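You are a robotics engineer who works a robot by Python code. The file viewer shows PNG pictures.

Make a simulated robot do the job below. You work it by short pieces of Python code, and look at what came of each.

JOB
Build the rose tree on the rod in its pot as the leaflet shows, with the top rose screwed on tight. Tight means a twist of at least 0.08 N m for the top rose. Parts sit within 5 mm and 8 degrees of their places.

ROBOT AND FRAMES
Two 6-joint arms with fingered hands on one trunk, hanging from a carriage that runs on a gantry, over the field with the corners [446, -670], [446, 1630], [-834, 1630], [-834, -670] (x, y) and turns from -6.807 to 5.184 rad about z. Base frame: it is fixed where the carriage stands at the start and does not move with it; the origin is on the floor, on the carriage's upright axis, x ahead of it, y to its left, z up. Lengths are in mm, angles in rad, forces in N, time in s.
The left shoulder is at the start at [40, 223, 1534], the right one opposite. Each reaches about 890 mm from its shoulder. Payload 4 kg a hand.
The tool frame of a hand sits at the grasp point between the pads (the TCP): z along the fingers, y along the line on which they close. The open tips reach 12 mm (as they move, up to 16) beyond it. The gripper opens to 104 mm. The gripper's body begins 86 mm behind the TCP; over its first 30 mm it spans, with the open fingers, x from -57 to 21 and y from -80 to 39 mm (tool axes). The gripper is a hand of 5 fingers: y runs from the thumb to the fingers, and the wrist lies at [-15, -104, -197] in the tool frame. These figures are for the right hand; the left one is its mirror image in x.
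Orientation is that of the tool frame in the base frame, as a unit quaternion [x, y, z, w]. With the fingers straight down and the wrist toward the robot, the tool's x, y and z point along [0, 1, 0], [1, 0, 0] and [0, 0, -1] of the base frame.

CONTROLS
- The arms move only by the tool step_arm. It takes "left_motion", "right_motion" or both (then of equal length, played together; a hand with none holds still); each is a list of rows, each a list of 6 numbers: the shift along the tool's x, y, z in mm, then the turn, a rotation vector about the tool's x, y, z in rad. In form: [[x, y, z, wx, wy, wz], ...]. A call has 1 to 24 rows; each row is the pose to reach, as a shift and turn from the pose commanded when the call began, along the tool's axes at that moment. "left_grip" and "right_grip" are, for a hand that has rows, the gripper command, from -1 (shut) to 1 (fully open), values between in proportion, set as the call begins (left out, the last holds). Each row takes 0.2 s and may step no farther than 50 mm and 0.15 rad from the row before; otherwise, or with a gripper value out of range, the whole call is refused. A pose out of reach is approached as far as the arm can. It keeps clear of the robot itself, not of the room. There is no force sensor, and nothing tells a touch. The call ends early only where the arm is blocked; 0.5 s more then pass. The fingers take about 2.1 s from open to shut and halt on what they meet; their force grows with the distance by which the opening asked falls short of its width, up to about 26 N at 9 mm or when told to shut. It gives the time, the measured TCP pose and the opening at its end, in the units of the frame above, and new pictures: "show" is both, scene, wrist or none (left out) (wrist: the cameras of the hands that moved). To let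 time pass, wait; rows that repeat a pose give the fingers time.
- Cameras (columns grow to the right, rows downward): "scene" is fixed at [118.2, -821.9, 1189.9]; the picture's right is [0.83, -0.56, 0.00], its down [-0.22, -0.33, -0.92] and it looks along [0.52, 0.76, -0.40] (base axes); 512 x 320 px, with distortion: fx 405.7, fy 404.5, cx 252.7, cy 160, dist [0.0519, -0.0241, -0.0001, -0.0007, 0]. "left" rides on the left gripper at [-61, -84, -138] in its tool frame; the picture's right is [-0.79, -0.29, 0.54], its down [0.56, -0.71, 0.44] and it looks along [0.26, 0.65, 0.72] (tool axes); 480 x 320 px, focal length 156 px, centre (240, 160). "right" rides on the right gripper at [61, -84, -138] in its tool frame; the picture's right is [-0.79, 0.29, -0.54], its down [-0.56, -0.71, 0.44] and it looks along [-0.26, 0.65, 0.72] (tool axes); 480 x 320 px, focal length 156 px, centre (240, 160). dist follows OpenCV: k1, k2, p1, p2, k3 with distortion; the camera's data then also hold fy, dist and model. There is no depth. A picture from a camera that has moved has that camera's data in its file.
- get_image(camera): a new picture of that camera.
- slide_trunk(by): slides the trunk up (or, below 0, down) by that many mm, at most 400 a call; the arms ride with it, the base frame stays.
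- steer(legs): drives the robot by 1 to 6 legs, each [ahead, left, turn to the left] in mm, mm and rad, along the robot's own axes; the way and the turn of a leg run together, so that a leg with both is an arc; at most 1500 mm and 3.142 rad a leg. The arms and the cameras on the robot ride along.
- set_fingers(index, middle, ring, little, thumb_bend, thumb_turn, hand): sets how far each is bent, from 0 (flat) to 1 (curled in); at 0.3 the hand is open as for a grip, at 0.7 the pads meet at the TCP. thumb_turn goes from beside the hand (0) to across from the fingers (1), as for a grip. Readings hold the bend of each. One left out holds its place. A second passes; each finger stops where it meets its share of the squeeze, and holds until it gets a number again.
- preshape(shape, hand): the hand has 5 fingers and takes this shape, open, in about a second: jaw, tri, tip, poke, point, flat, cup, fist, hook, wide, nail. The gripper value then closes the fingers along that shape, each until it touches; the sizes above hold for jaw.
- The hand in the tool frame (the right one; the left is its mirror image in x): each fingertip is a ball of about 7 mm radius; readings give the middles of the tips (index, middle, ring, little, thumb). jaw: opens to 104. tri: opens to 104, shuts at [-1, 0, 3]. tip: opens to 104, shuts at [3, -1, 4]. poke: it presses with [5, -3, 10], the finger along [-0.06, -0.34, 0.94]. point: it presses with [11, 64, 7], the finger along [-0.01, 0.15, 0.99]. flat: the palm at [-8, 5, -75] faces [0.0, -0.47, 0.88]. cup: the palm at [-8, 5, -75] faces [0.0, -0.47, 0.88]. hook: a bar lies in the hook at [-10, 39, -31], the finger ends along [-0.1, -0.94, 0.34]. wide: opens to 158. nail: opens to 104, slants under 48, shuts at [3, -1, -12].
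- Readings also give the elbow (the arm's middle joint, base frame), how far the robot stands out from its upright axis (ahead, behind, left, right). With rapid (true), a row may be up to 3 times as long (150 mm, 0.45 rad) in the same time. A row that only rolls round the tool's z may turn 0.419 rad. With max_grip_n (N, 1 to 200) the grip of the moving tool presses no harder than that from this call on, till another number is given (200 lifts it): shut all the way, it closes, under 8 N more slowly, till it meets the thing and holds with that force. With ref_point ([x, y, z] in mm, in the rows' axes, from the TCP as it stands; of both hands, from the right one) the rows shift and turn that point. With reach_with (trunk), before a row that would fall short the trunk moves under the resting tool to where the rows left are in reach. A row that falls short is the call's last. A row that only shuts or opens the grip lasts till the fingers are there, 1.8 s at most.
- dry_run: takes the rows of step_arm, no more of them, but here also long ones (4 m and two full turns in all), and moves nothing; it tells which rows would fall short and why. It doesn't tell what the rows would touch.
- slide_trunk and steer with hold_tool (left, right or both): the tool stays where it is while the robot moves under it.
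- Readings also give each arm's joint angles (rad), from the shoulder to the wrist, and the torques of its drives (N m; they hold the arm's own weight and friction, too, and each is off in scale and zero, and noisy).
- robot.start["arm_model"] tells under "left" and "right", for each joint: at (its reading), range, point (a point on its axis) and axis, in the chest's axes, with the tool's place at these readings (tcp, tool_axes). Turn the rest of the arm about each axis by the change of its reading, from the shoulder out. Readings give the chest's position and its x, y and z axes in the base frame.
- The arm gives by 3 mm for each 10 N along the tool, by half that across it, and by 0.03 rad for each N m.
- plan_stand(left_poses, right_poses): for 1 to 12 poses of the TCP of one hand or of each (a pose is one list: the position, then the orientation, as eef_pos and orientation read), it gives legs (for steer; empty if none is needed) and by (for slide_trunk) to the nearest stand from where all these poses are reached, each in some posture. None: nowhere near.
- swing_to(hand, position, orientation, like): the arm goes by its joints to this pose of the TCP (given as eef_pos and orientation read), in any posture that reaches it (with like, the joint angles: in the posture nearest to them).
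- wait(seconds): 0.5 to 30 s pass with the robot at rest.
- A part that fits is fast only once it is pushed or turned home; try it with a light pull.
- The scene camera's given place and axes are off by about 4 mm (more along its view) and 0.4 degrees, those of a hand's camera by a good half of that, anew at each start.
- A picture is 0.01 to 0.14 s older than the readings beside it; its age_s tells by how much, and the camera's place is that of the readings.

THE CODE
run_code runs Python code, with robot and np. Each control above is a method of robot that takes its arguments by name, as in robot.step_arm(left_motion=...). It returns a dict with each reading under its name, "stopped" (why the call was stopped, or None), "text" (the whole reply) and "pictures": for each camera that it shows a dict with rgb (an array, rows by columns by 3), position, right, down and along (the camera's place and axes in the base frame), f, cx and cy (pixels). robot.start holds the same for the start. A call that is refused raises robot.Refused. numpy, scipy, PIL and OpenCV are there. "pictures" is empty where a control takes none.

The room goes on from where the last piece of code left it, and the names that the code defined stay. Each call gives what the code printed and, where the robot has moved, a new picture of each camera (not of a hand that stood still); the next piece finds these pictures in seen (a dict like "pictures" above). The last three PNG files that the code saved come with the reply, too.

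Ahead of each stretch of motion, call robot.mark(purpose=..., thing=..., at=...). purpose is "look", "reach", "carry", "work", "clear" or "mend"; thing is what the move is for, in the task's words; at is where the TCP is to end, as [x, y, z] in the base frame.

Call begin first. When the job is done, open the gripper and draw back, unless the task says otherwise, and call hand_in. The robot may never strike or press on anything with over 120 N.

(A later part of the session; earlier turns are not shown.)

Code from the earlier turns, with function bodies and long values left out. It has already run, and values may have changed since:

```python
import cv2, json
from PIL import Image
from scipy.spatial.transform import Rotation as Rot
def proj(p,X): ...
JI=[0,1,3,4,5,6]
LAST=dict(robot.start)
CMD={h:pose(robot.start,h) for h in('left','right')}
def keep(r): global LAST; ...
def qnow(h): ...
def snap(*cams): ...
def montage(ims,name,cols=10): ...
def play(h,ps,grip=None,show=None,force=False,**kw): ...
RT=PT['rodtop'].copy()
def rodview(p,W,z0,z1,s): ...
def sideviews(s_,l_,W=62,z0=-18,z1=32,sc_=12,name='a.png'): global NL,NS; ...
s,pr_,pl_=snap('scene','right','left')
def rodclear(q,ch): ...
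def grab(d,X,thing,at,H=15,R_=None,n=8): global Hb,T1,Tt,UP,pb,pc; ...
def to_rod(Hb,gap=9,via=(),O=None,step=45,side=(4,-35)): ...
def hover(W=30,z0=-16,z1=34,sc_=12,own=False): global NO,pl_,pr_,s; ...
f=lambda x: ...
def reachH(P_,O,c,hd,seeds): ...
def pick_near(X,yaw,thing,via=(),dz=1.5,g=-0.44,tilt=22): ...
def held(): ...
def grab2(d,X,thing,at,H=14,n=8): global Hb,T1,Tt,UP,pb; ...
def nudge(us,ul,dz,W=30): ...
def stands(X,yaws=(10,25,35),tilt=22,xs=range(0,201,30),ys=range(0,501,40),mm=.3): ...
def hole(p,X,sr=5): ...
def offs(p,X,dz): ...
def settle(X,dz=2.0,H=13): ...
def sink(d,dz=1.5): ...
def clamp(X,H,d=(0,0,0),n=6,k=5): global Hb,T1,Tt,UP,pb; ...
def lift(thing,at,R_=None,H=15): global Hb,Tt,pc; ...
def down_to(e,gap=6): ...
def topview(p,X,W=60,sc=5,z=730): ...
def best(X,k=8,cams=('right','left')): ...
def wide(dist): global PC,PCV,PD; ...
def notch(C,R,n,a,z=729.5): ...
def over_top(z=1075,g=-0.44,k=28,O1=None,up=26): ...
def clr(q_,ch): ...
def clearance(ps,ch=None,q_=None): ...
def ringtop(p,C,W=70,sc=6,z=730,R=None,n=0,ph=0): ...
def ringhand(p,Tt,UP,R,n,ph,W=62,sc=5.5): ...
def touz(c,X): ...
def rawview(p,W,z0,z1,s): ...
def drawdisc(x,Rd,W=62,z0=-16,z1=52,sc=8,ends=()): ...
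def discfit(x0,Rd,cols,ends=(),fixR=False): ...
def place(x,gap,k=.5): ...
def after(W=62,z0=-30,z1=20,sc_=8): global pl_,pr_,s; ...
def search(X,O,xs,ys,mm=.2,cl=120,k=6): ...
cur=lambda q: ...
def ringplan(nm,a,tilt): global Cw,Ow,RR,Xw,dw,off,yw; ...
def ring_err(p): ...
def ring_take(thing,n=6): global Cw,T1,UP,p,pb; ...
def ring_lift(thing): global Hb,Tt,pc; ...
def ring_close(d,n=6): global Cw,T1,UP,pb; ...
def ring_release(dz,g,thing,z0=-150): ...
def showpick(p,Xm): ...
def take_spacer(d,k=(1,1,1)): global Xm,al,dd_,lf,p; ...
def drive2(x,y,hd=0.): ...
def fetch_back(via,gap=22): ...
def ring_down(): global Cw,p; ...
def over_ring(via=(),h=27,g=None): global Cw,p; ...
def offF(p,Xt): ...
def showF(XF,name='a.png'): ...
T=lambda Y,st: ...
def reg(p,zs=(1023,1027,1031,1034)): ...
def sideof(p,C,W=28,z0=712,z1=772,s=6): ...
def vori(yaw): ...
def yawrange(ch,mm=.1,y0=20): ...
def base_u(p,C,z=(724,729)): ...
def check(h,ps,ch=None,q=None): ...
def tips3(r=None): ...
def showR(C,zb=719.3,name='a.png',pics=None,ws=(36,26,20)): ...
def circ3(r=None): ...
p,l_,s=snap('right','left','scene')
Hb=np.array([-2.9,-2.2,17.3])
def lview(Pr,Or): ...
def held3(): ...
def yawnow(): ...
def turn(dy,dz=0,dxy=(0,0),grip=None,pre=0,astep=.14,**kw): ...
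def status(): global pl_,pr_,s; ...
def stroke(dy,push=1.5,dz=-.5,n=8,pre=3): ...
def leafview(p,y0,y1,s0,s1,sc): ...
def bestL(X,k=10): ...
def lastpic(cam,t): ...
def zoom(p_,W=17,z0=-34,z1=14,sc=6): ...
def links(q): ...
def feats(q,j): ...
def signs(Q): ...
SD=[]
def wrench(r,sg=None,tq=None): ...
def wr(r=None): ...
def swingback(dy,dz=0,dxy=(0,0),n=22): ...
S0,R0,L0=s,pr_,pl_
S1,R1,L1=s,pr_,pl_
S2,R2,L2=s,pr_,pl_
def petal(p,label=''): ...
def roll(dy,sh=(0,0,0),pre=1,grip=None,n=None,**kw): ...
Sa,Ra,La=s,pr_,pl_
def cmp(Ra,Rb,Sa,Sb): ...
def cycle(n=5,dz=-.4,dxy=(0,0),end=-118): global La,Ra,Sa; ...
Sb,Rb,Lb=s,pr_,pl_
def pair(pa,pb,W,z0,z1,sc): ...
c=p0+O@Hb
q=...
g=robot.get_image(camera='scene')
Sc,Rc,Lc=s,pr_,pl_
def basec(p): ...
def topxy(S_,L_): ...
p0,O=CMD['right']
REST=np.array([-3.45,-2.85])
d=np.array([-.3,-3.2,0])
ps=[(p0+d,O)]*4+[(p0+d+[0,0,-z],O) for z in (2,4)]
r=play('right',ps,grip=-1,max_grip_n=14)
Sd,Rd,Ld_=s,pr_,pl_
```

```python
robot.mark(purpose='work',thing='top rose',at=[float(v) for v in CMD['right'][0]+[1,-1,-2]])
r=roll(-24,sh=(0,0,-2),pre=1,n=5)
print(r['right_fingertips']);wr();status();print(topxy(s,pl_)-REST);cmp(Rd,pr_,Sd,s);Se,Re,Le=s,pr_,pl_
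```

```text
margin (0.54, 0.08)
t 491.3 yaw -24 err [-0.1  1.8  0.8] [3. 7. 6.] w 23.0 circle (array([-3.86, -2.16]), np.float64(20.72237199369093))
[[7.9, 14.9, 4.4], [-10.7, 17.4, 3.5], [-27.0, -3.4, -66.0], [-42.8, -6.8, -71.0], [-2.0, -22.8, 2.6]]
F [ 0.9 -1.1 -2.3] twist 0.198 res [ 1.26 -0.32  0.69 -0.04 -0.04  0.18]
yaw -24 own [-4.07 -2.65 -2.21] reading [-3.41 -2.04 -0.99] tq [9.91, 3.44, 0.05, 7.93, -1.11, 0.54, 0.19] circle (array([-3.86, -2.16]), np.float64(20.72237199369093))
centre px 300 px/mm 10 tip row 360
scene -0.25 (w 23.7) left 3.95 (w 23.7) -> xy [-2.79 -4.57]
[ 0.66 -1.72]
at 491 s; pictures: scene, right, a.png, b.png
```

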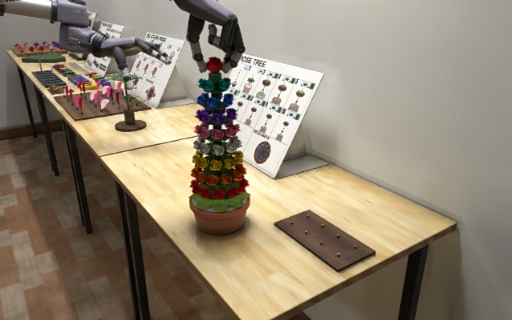

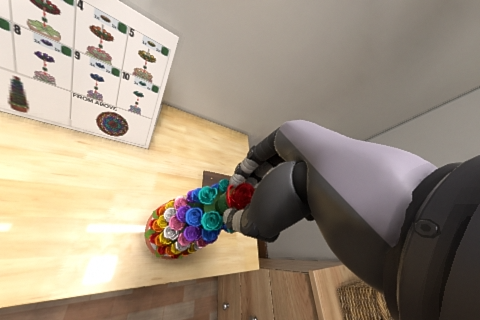

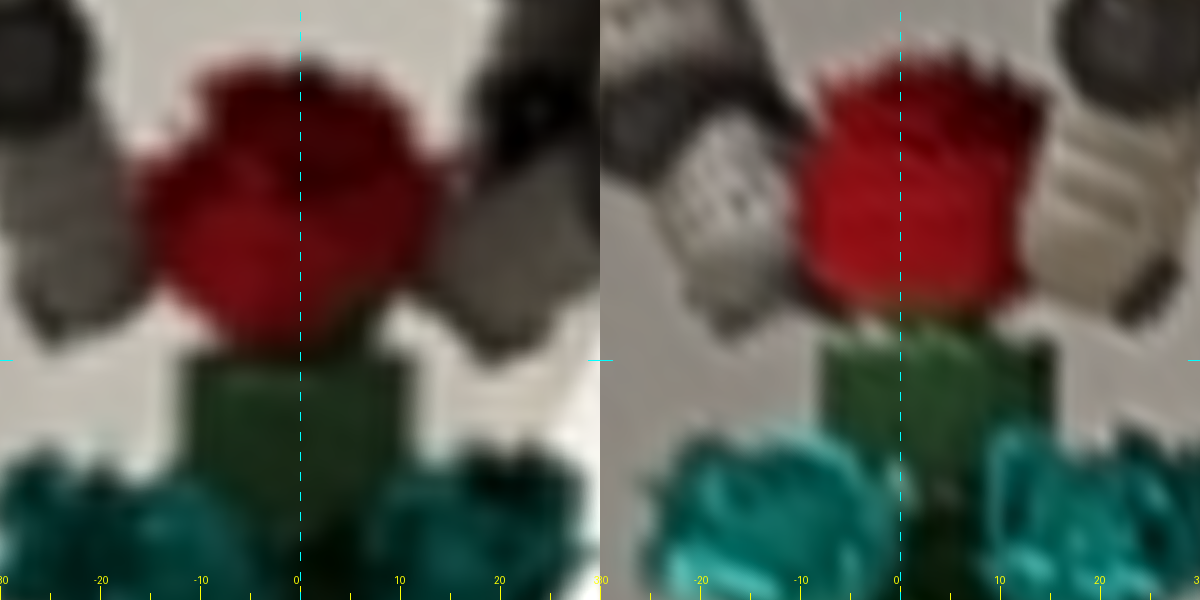

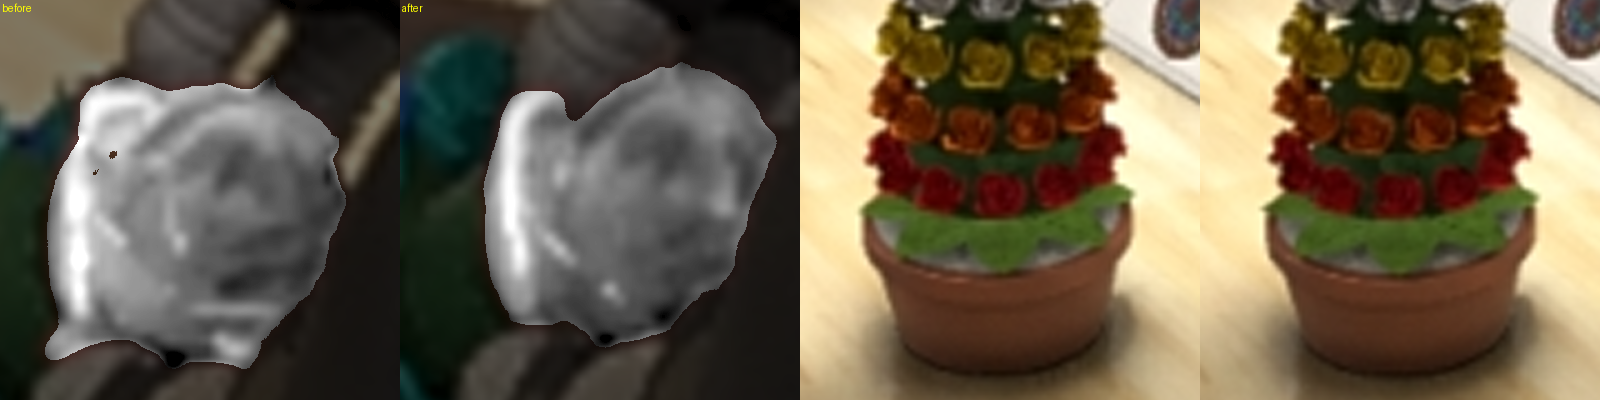

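```python
xs=[]
for i in range(4):
    r=keep(robot.wait(seconds=.5));xs.append(wr(r));print(r['right_joint torques'],r['right_gripper_width'])
print(np.mean(xs,0).round(3))
status();print(topxy(s,pl_)-REST);cmp(Re,pr_,Sc,s)
```

```text
F [ 0.7 -1.7 -3.8] twist 0.121 res [ 1.11 -0.59  1.51 -0.06  0.26  0.16]
[9.76, 3.14, 0.14, 8.76, -1.13, 0.84, 0.17] 23.0
F [-1.1  0.  -2.9] twist 0.122 res [ 2.29 -0.02  1.21 -0.32  0.43  0.14]
[10.94, 3.71, 0.07, 8.46, -1.39, 1.01, 0.15] 23.2
F [-0.7  0.5 -3.7] twist 0.096 res [ 2.53  0.7   1.43 -0.43  0.41  0.11]
[11.21, 4.39, 0.05, 8.68, -1.49, 0.99, 0.12] 23.2
F [ 0.   0.4 -4.1] twist 0.052 res [ 2.06  0.83  1.59 -0.44  0.36  0.07]
[10.74, 4.52, -0.06, 8.84, -1.5, 0.94, 0.08] 22.9
[-0.26 -0.2  -3.62  0.   -0.01  0.1 ]
yaw -24 own [-2.48 -2.43 -2.62] reading [-3.42 -2.3  -1.29] tq [10.74, 4.52, -0.06, 8.84, -1.5, 0.94, 0.08] circle (array([-3.04, -3.61]), np.float64(20.429210495978406))
centre px 300 px/mm 10 tip row 360
scene -1.80 (w 23.8) left 5.05 (w 23.7) -> xy [-4.15 -3.82]
[-0.7  -0.97]
at 493 s; pictures: scene, a.png, b.png
```

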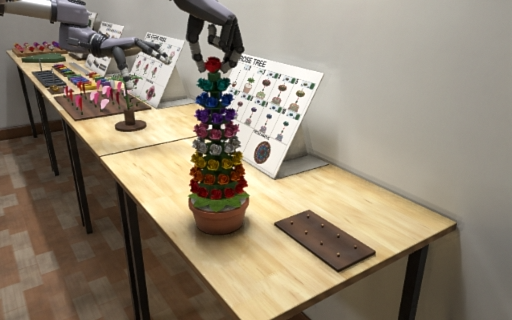

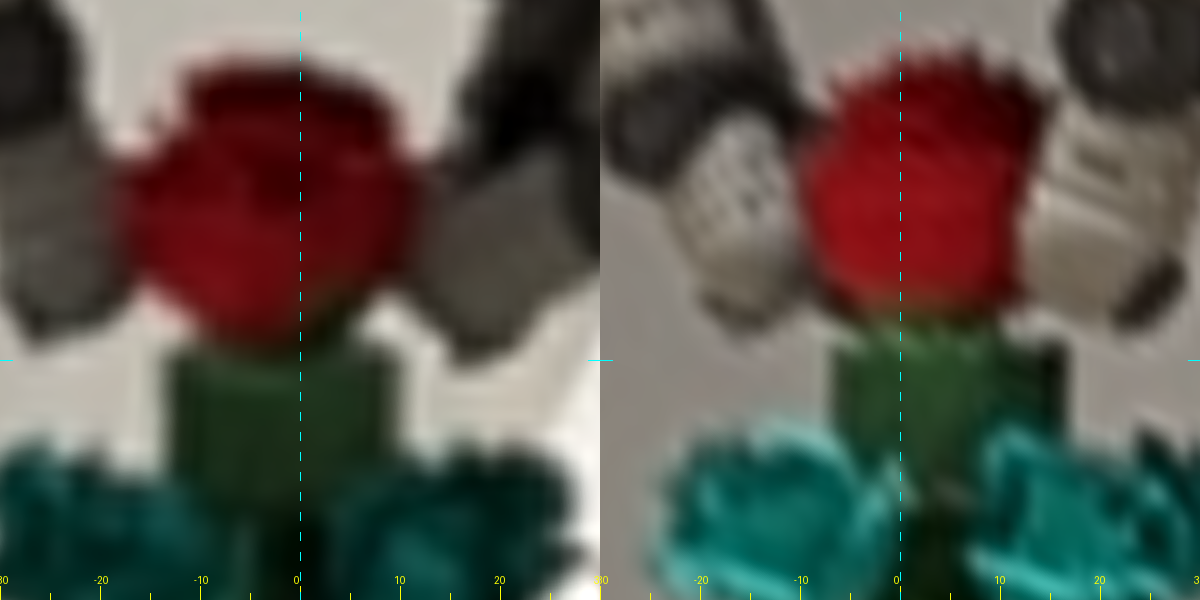

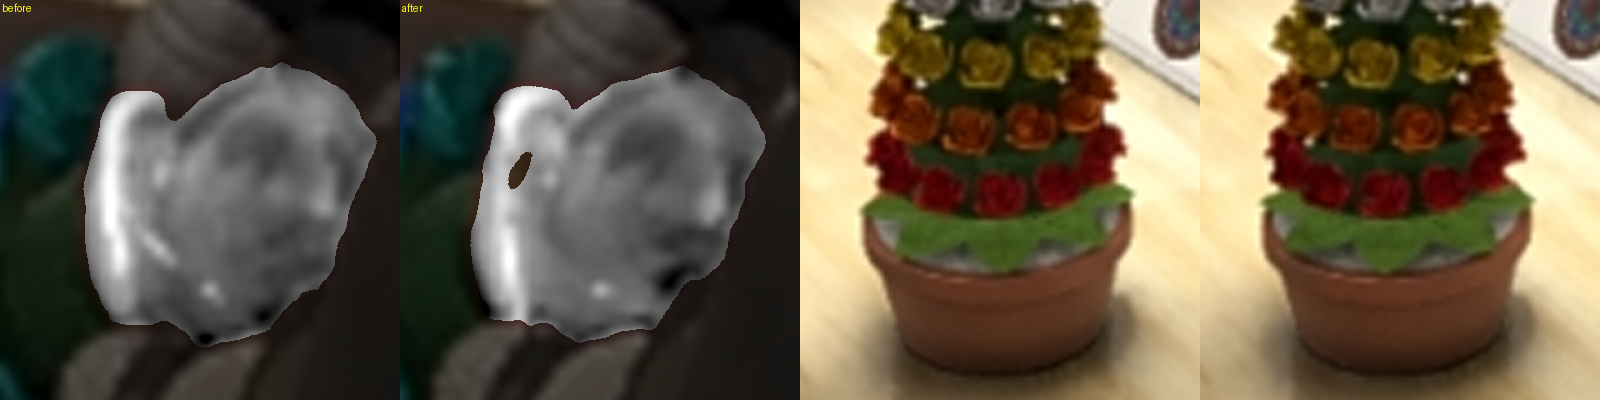

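```python
Sf,Rf,Lf=s,pr_,pl_
def unwrap(p,xy,R_,z0,z1,span=60,sc=4):
    q=reg(p);c=q['position'];C=RT[:2]+xy;a0=np.arctan2(*(c[:2]-RT[:2])[::-1])
    A,Z=np.meshgrid(a0+np.radians(np.arange(-span,span,1/sc)),np.arange(z1,z0,-1/sc))
    X=np.stack([C[0]+R_*np.cos(A),C[1]+R_*np.sin(A),RT[2]+Z],-1);uv=proj(q,X.reshape(-1,3)).reshape(*A.shape,2).astype(np.float32)
    return cv2.remap(p['rgb'],uv[...,0],uv[...,1],cv2.INTER_CUBIC)
Sp=lastpic('scene',402.4)
def rot(pa,xa,pb,xb):
    out=[]
    for R_,z0,z1 in((52,-262,-246),(48,-238,-214),(44,-208,-184),(40,-176,-152)):
        a=cv2.cvtColor(unwrap(pa,xa,R_,z0,z1),cv2.COLOR_RGB2GRAY).astype(np.float32);b=cv2.cvtColor(unwrap(pb,xb,R_,z0,z1),cv2.COLOR_RGB2GRAY).astype(np.float32)
        m=cv2.matchTemplate(b,a[:,120:-120],cv2.TM_CCOEFF_NORMED)[0];m[150:]=-1;m[:30]=-1;k=m.argmax();out.append(((k-120)/4,round(float(m[k]),2)))
    return out
x0=np.array([-.3,-1.]);
for nm,p_,x_ in(('S0',S0,x0),('Sc',Sc,REST),('Se',Se,REST+[.3,-.8]),('Sf',Sf,REST+[-.7,-1])): print(nm,rot(Sp,np.zeros(2),p_,x_))
montage([Image.fromarray(unwrap(p_,x_,48,-270,-150)) for p_,x_ in((Sp,np.zeros(2)),(Sc,REST),(Sf,REST+[-.7,-1]))],'a.png',3)
```

```text
S0 [(np.float64(-1.75), 0.9), (np.float64(-2.0), 0.76), (np.float64(-3.0), 0.81), (np.float64(-3.0), 0.93)]
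Sc [(np.float64(-9.0), 0.85), (np.float64(-11.0), 0.49), (np.float64(-11.75), 0.65), (np.float64(-10.0), 0.72)]
Se [(np.float64(-10.25), 0.76), (np.float64(-15.0), 0.5), (np.float64(-12.25), 0.62), (np.float64(-11.5), 0.66)]
Sf [(np.float64(-15.25), 0.58), (np.float64(2.75), 0.45), (np.float64(-19.75), 0.58), (np.float64(-19.5), 0.72)]
at 493 s; pictures: a.png
```

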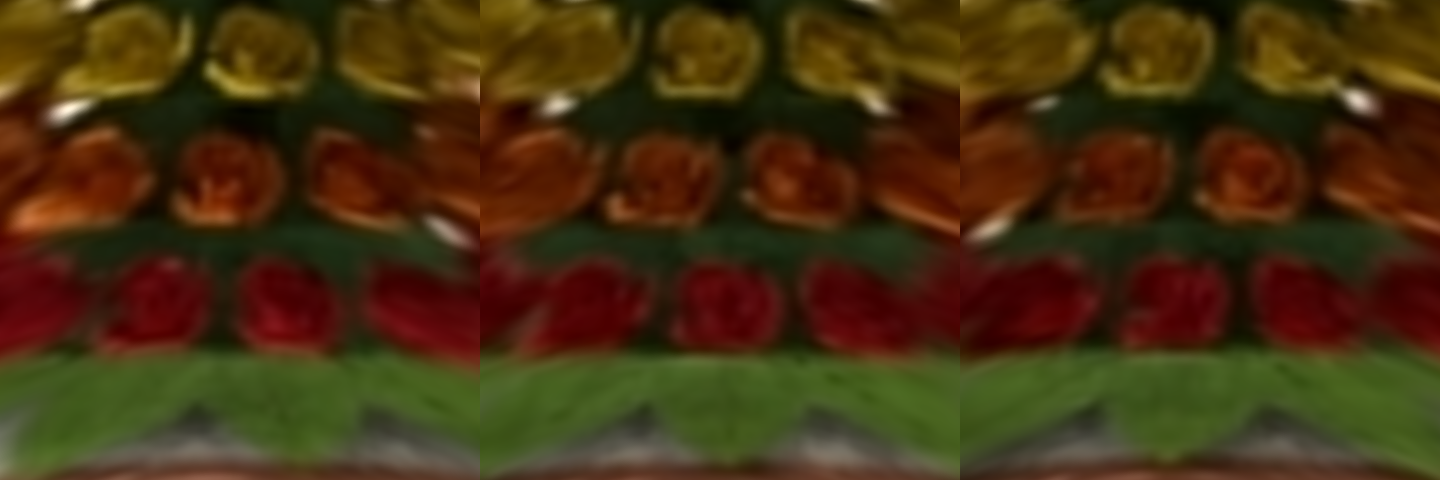

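```python
p0,O=CMD['right'];print(p0+O@Hb-RT)
robot.mark(purpose='reach',thing='top rose',at=[float(v) for v in p0+[0,0,11.5]])
ps=[(p0,O)]*2+[(p0+[0,0,z],O) for z in (5,11.5)]
r=play('right',ps,grip=-.22,max_grip_n=20)
wr();status();REST=topxy(s,pl_);Sg,Rg,Lg=s,pr_,pl_;print(rot(Sp,np.zeros(2),s,REST))
```

```text
[-3.21 -3.87 -1.81]
right t 495.5 at [ 482.4 -154.8 1065.7] err [-1.   0.3  0.2] [0. 7. 3.] w 40.3
F [ 0.6 -0.1 -0.4] twist -0.028 res [-0.22  0.47  0.16  0.02 -0.06 -0.02]
yaw -24 own [-4.16 -3.4   9.75] reading [-4.33 -3.58  9.91] tq [8.45, 4.23, 0.2, 7.38, -1.04, 0.52, -0.01] circle (array([-2.22, -0.56]), np.float64(28.528762986446154))
centre px 300 px/mm 10 tip row 360
scene -1.85 (w 23.5) left 5.05 (w 23.5) -> xy [-4.17 -3.76]
[(np.float64(-15.75), 0.59), (np.float64(-21.25), 0.51), (np.float64(-19.5), 0.54), (np.float64(-19.75), 0.72)]
at 496 s; pictures: scene, right, a.png
```

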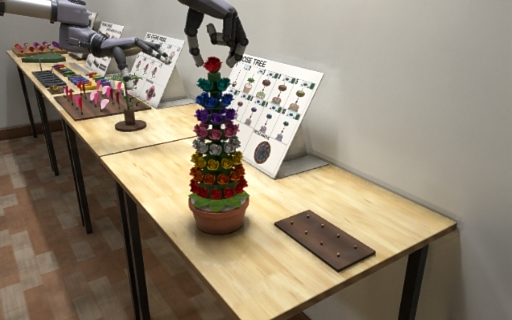

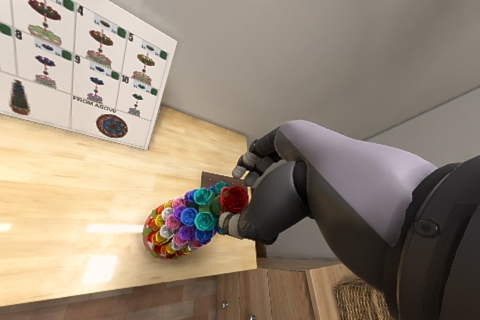

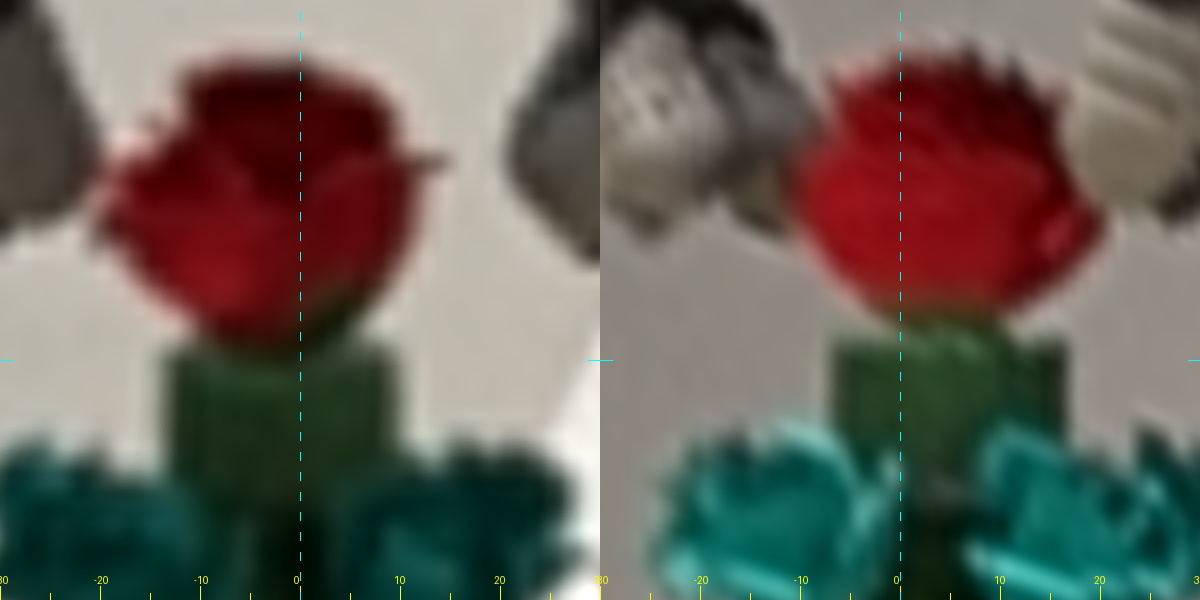

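```python
p0,O=CMD['right']
robot.mark(purpose='work',thing='top rose',at=[float(v) for v in p0+[0,0,-3.5]])
d=np.array([-.3,0,0]);ps=[(p0+d,O)]*3+[(p0+d+[0,0,-z],O) for z in (1.75,3.5)]
r=play('right',ps,grip=-1,max_grip_n=14)
print(r['right_fingertips']);wr();status();print(topxy(s,pl_)-REST);Sh,Rh,Lh=s,pr_,pl_
```

```text
right t 497.8 at [ 484.7 -155.4 1065.3] err [ 1.6 -0.3  3.3] [3. 7. 3.] w 27.7
[[6.4, 17.3, 3.4], [-10.3, 17.1, 3.2], [-27.1, -5.7, -64.9], [-42.6, -8.6, -69.4], [-0.1, -27.4, 2.7]]
F [0.  1.8 4.8] twist 0.001 res [-1.37  0.57 -2.18  0.13 -0.58 -0.09]
yaw -24 own [-2.24 -4.57  8.34] reading [-2.02 -4.13  9.51] tq [7.31, 4.37, 0.19, 5.04, -0.93, 0.0, -0.08] circle (array([-1.69, -4.35]), np.float64(23.10898889063147))
centre px 300 px/mm 10 tip row 360
scene -1.80 (w 23.6) left 3.10 (w 23.8) -> xy [-2.82 -1.4 ]
[1.35 2.35]
at 498 s; pictures: scene, right, a.png
```

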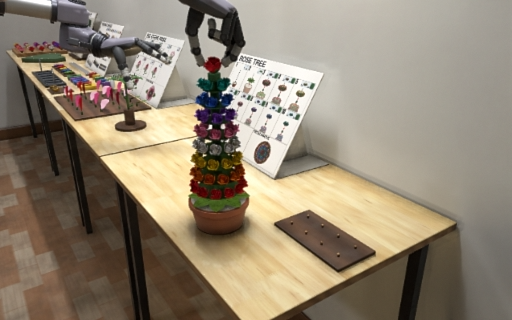

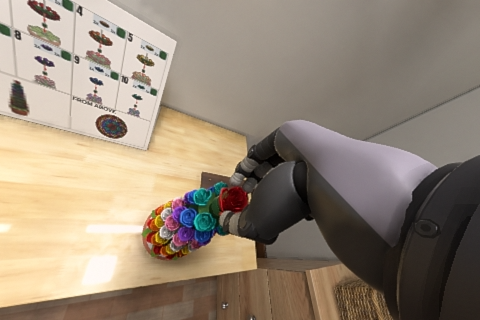

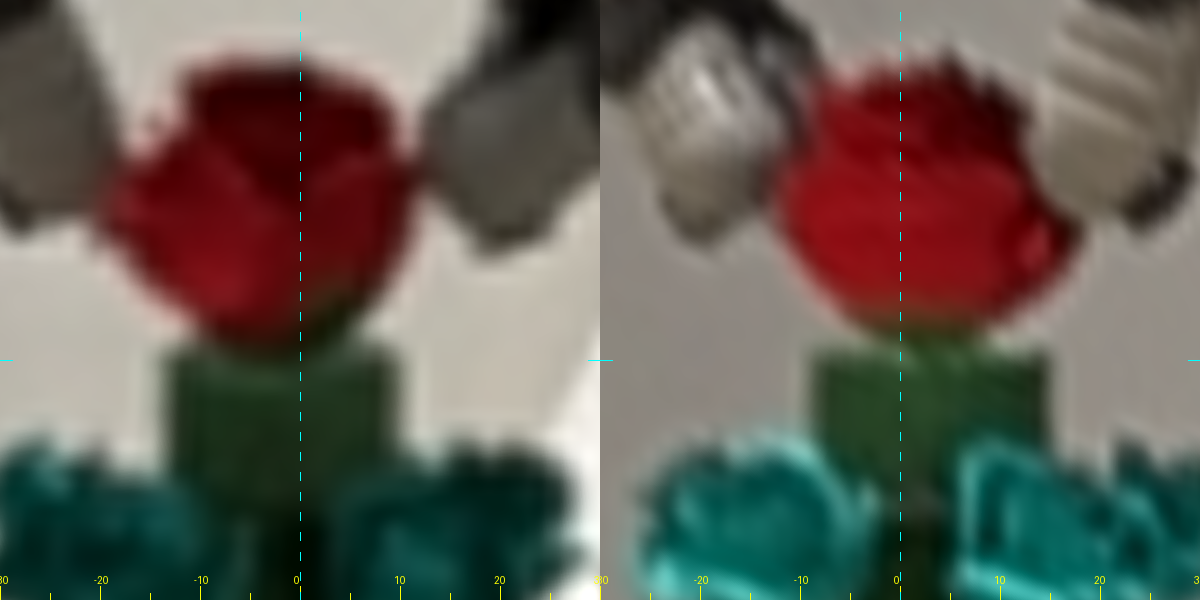

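```python
def shift(pa,pb,W,z0,z1,sc=4,u0=None,u1=None):
    a=np.array(rodview(pa,W,z0,z1,sc)[0]).astype(np.float32)[:-30];b=np.array(rodview(pb,W,z0,z1,sc)[0]).astype(np.float32)[:-30]
    for x in(a,b): x[:,W*sc-1:W*sc+2]=x[:,W*sc-2:W*sc-1]
    if u0 is not None: a=a[:,(W+u0)*sc:(W+u1)*sc];b=b[:,(W+u0)*sc:(W+u1)*sc]
    a=cv2.cvtColor(a,cv2.COLOR_RGB2GRAY);b=cv2.cvtColor(b,cv2.COLOR_RGB2GRAY);M=np.eye(2,3,dtype=np.float32)
    cc_,M=cv2.findTransformECC(a,b,M,cv2.MOTION_TRANSLATION,(3,200,1e-6),None,5);return np.r_[M[0,2]/sc,-M[1,2]/sc,cc_].round(2)
for nm,(pa,pb) in(('scene',(Sg,Sh)),('left',(Lg,Lh))):
    print(nm,'top',shift(pa,pb,40,-70,-2),'mid',shift(pa,pb,50,-170,-100),'low',shift(pa,pb,66,-290,-220),'pot',shift(pa,pb,66,-365,-290))
print(Lg['position'],Lh['position'],Lg['along'],Lh['along'])
```

```text
scene top [ 0.03 -0.    1.  ] mid [ 0.01 -0.01  1.  ] low [-0.   -0.01  1.  ] pot [ 0.01 -0.    1.  ]
left top [-1.9  -1.19  0.99] mid [-2.09 -1.41  0.95] low [-2.24 -1.54  0.98] pot [-2.43 -1.7   0.99]
[ 353.7  304.7 1052.7] [ 355.   305.9 1051.7] [ 0.86 -0.44 -0.26] [ 0.86 -0.43 -0.26]
at 498 s; pictures: none, as the robot has not moved
```

```python
robot.mark(purpose='work',thing='top rose',at=[float(v) for v in CMD['right'][0]+[.5,-.8,-.5]])
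r=roll(-16,sh=(0,0,-.5),pre=0,n=4)
print(r['right_fingertips']);wr();status();cmp(Rh,pr_,Sh,s);Si,Ri,Li=s,pr_,pl_
print('top',shift(Sh,Si,40,-70,-2),'pot',shift(Sh,Si,66,-365,-290),rot(Sh,REST,Si,REST))
```

```text
margin (0.57, 0.07)
t 499.1 yaw -40 err [2.54 0.65 2.5 ] [-4.  3. 12.] w 25.8 circle (array([-4.11, -4.6 ]), np.float64(22.45458414796836))
[[6.1, 15.4, 4.3], [-9.9, 17.1, 3.9], [-27.3, -3.7, -65.5], [-42.9, -6.5, -69.6], [-2.6, -27.0, 3.5]]
F [0.5 2.3 5.2] twist 0.168 res [-2.6   1.07 -2.11  0.18 -0.67  0.04]
yaw -40 own [-1.58 -3.16  9.  ] reading [-1.01 -3.33  8.2 ] tq [6.58, 3.75, 0.15, 5.13, -1.0, -0.18, 0.05] circle (array([-4.11, -4.6 ]), np.float64(22.45458414796836))
centre px 300 px/mm 10 tip row 360
top [0.58 0.04 0.99] pot [0.66 0.08 0.99] [(np.float64(0.0), 0.97), (np.float64(0.0), 0.93), (np.float64(0.0), 0.98), (np.float64(0.0), 0.98)]
at 499 s; pictures: scene, right, a.png, b.png
```

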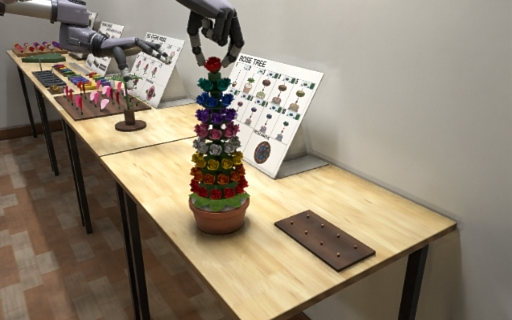

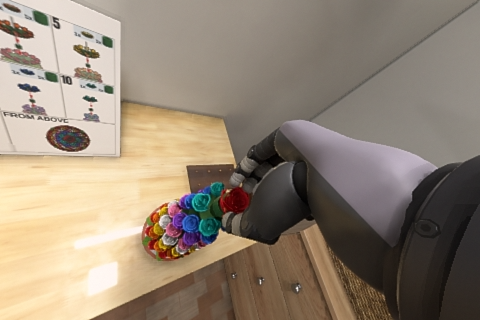

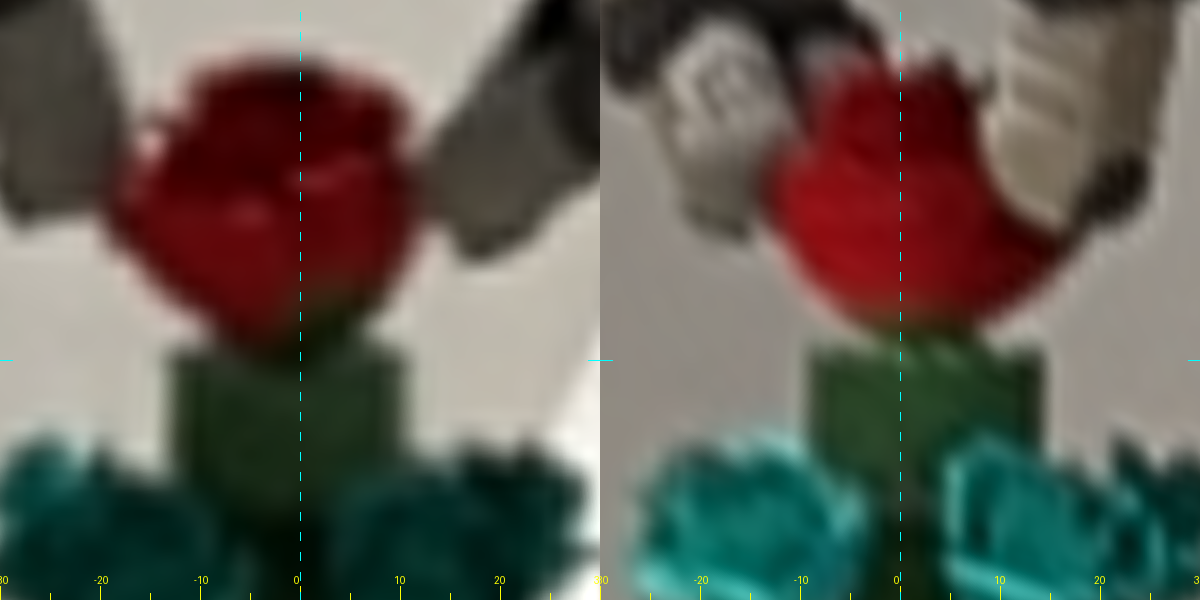

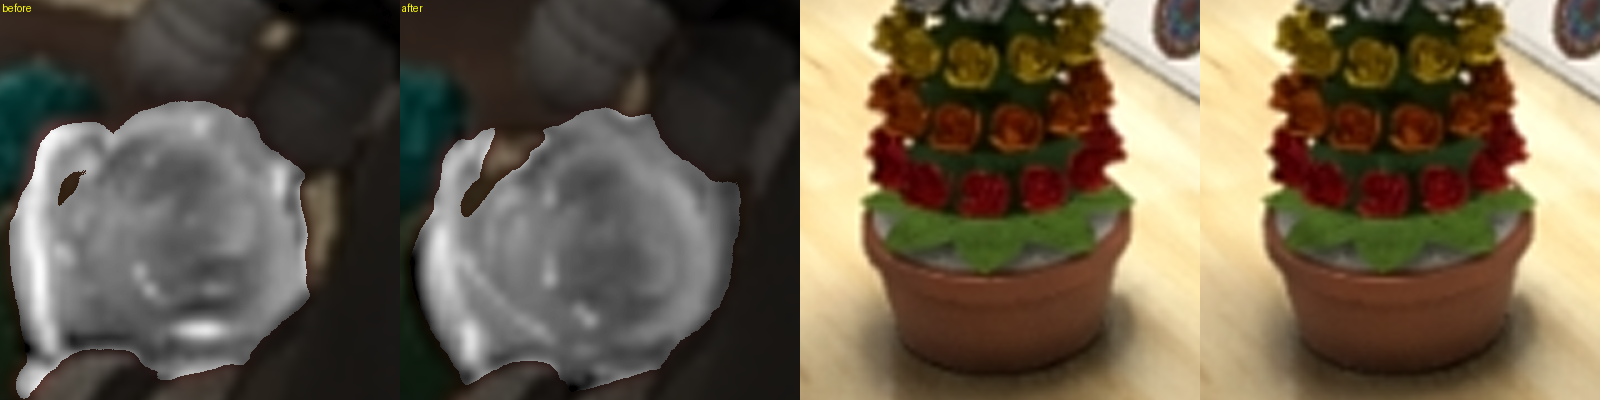

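```python
for i in range(2):
    r=keep(robot.wait(seconds=.5));wr(r);print(r['right_joint torques'],r['right_fingertips'][4])
status();print('top',shift(Sh,s,40,-70,-2),'pot',shift(Sh,s,66,-365,-290),rot(Sh,REST,s,REST))
montage([rodview(p_,26,-14,34,8)[0] for p_ in (Sc,Se,Sf,Sg,Sh,Si,s)],'b.png',4)
```

```text
F [-0.5  2.5  6.1] twist 0.179 res [-2.37  0.72 -2.41  0.23 -0.57  0.06]
[6.81, 3.4, 0.03, 4.83, -0.95, -0.08, 0.07] [-1.7, -26.6, 3.0]
F [-0.4  2.2  5.6] twist 0.265 res [-2.37  0.58 -2.17  0.19 -0.54  0.14]
[6.81, 3.3, 0.17, 5.07, -0.99, -0.05, 0.15] [-0.5, -26.7, 3.5]
yaw -40 own [-1.65 -3.34  8.9 ] reading [-1.24 -3.55  8.01] tq [6.81, 3.3, 0.17, 5.07, -0.99, -0.05, 0.15] circle (array([-4.06, -4.57]), np.float64(22.410844331675293))
centre px 300 px/mm 10 tip row 360
top [0.61 0.04 0.99] pot [0.7  0.05 1.  ] [(np.float64(0.0), 0.97), (np.float64(0.0), 0.91), (np.float64(0.0), 0.98), (np.float64(0.0), 0.98)]
at 500 s; pictures: scene, a.png, b.png
```

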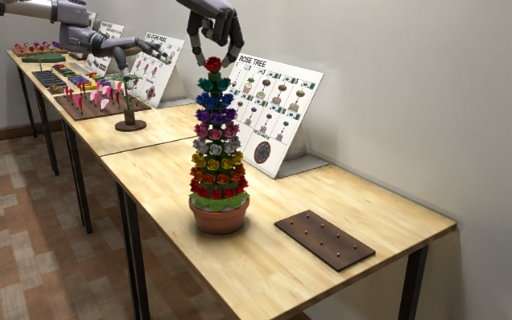

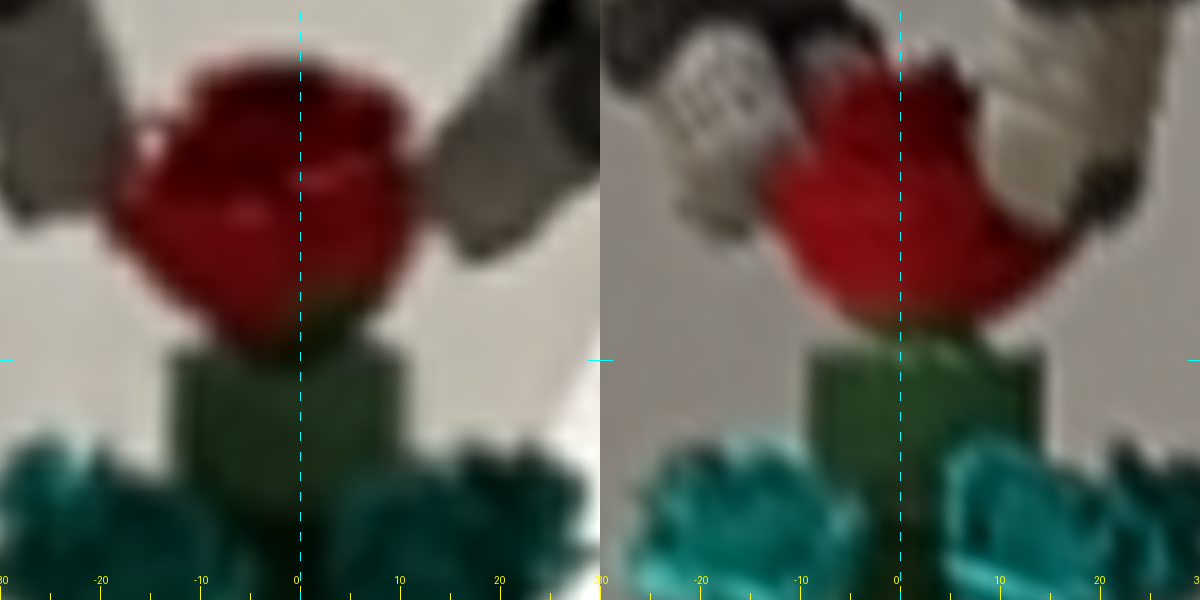

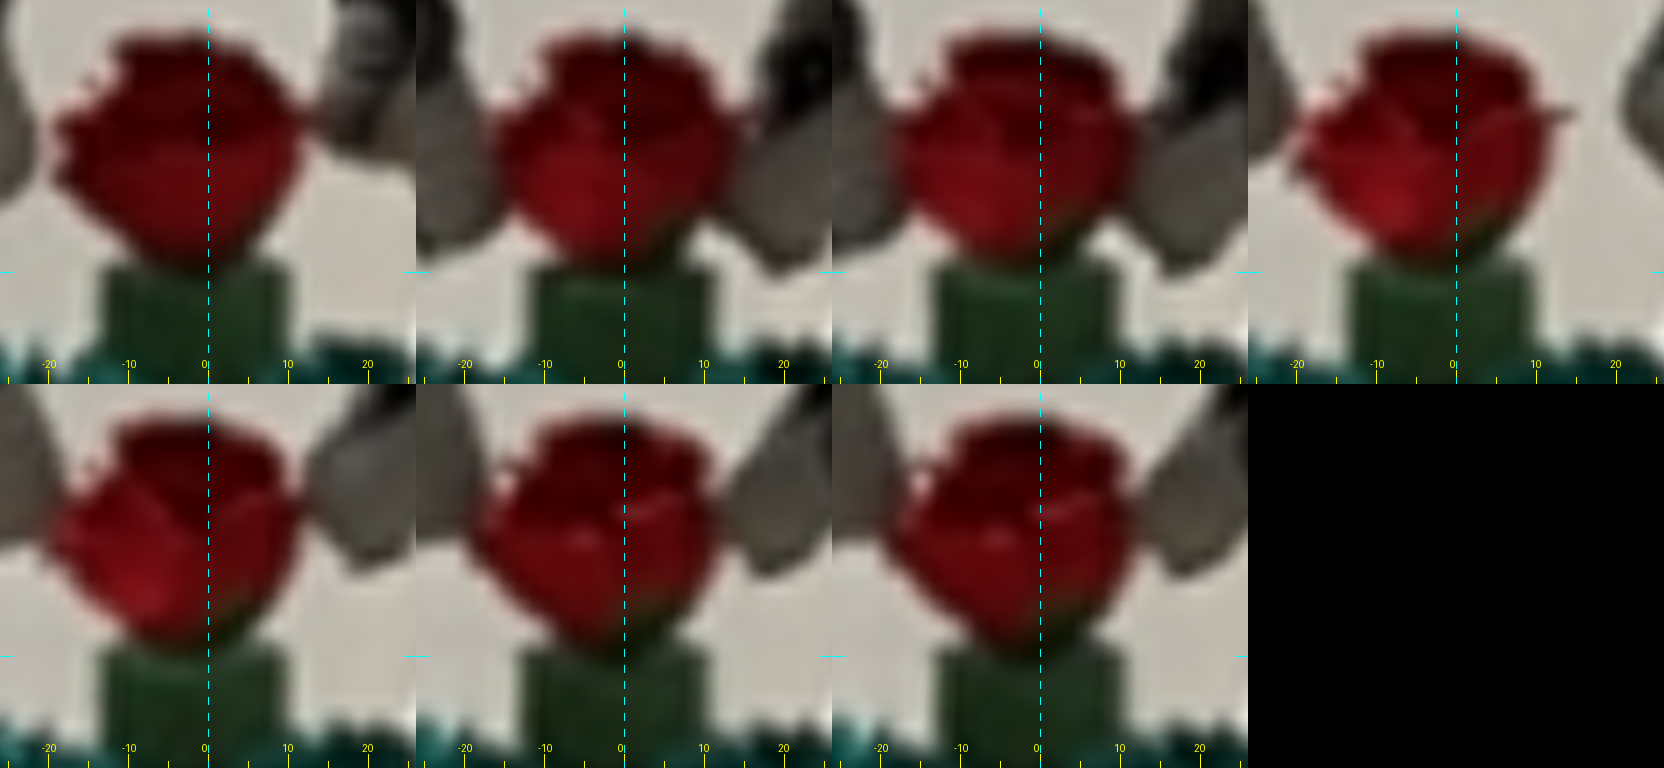

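```python
p0,O=CMD['right']
offs=[(0,0,2),(0,0,3),(0,0,12),(0,0,32),(-10,0,55),(-35,0,72),(-70,0,80),(-105,0,82),(-130,0,82)]
ps=[(p0+np.array(o,float),O) for o in offs];print(check('right',ps))
robot.mark(purpose='clear',thing='top rose',at=[float(v) for v in ps[-1][0]])
r=play('right',ps,grip=1,max_grip_n=200)
s,pr_,pl_=snap('scene','right','left')
print('top',shift(Sh,s,40,-70,-2),'pot',shift(Sh,s,66,-365,-290),rot(Sh,REST,s,REST))
montage([rodview(s,85,-400,50,2.4)[0],rodview(pl_,85,-400,50,2.4)[0]],'a.png',2)
sideviews(s,pl_,30,-24,36,10,name='b.png')
Image.fromarray(s['rgb']).resize((1280,800),Image.BICUBIC).save('c.png')
```

```text
(0.03, 0.13, array([-0.27,  0.19,  2.28, -0.26, -1.53,  0.74]))
right t 502.4 at [ 355. -157. 1147.] err [ 1.54 -0.95  3.5 ] [-1.  6.  7.] w 97.7
top [0.74 0.11 0.98] pot [1.8  0.31 0.97] [(np.float64(0.0), 0.9), (np.float64(0.0), 0.85), (np.float64(0.0), 0.92), (np.float64(0.0), 0.92)]
centre px 300 px/mm 10 tip row 360
at 503 s; pictures: scene, right, a.png, b.png, c.png
```

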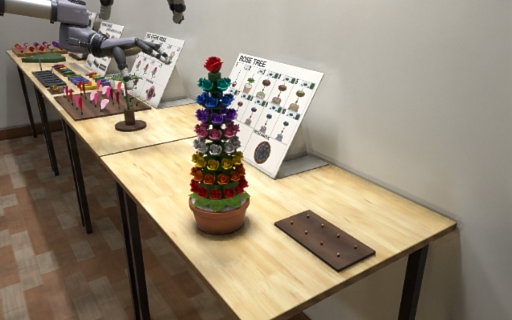

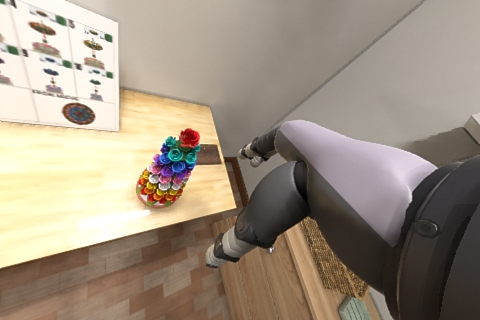

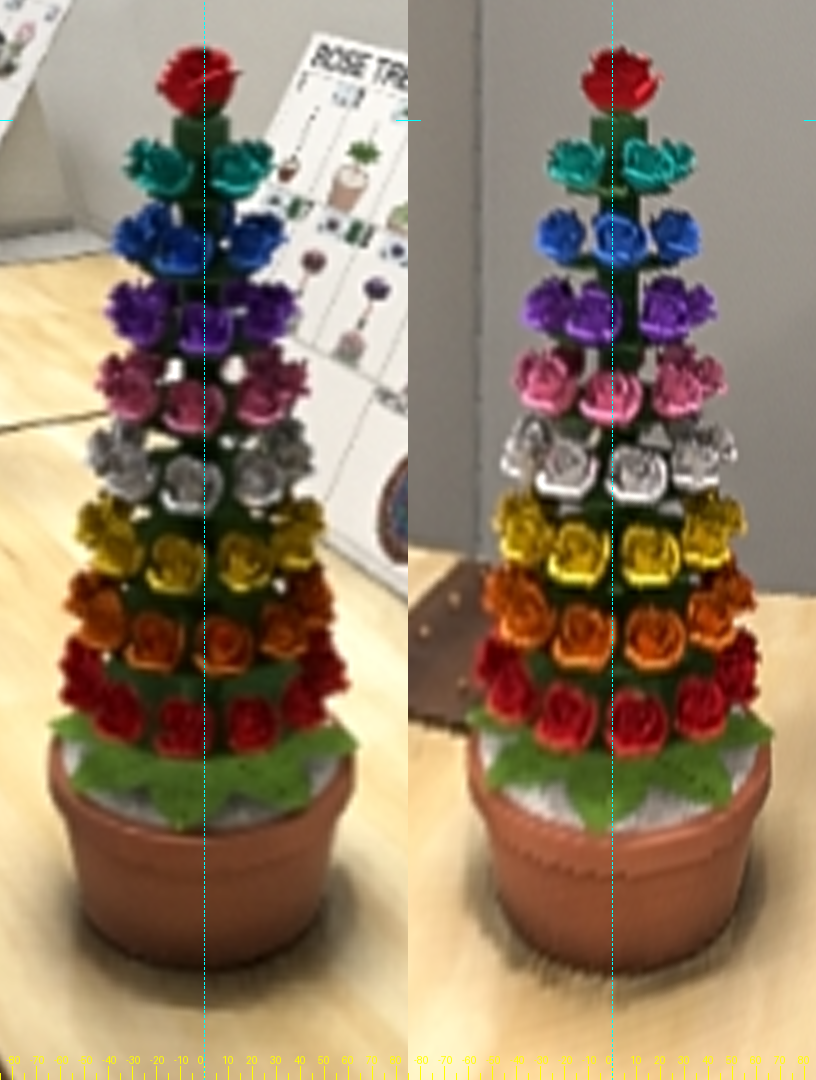

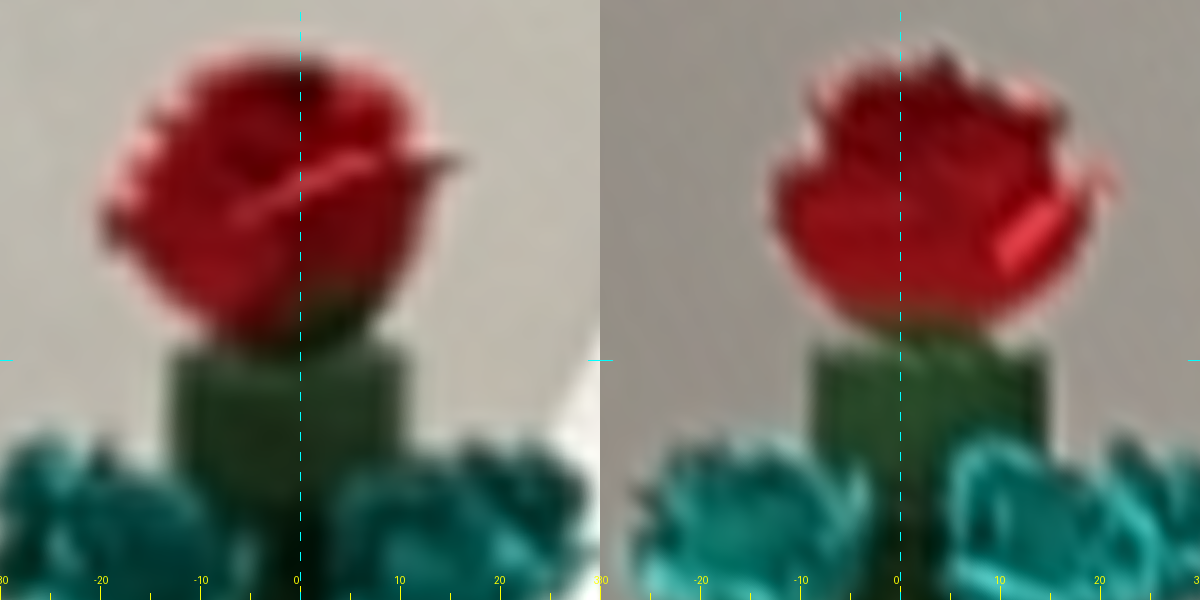

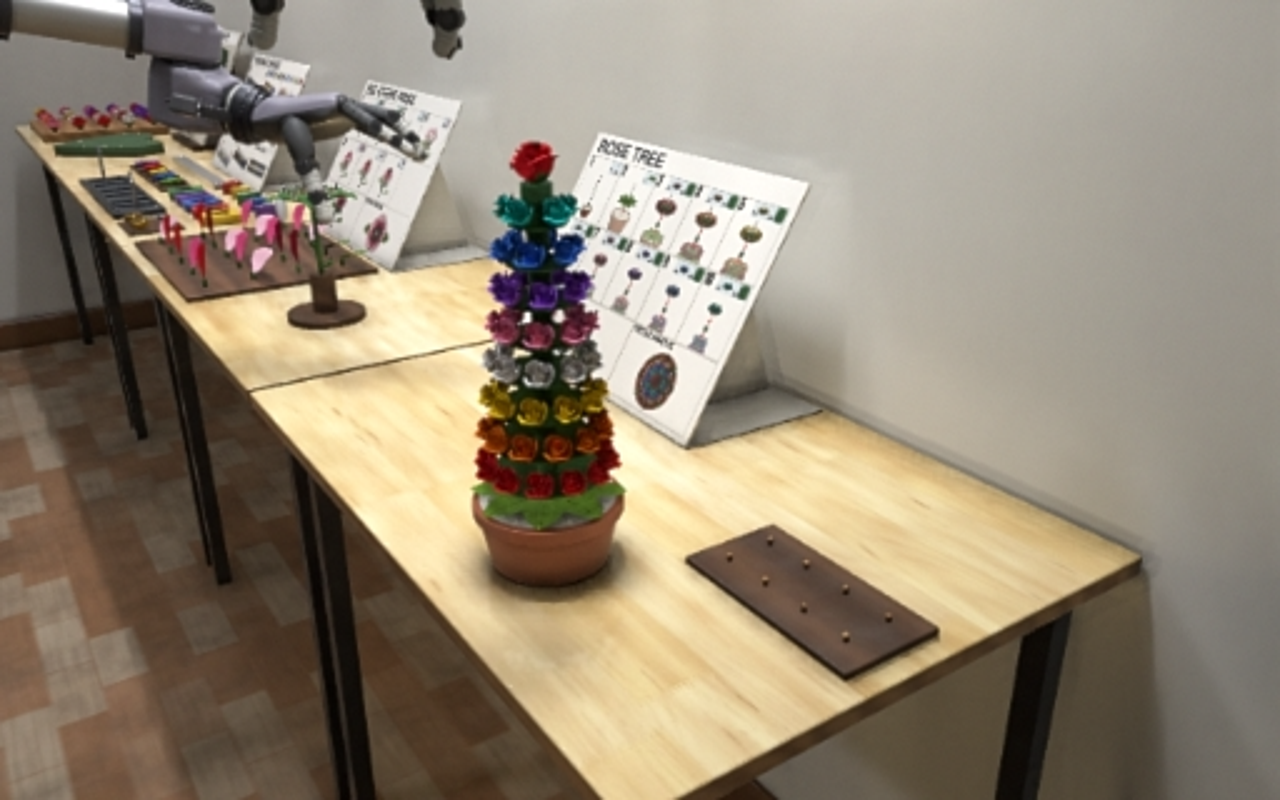

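```python
a=robot.start['pictures']['scene']['rgb'];b=s['rgb']
montage([Image.fromarray(x).resize((1024,640),Image.BICUBIC) for x in(a,b)],'a.png',1)
montage([Image.fromarray(x[20:150,0:200]).resize((900,585),Image.BICUBIC) for x in(a,b)],'b.png',2)
Image.fromarray(pl_['rgb']).resize((960,640),Image.BICUBIC).save('c.png')
print(LAST['left_gripper_width'],LAST['right_gripper_width'])
```

```text
103.8 97.7
at 503 s; pictures: a.png, b.png, c.png
```

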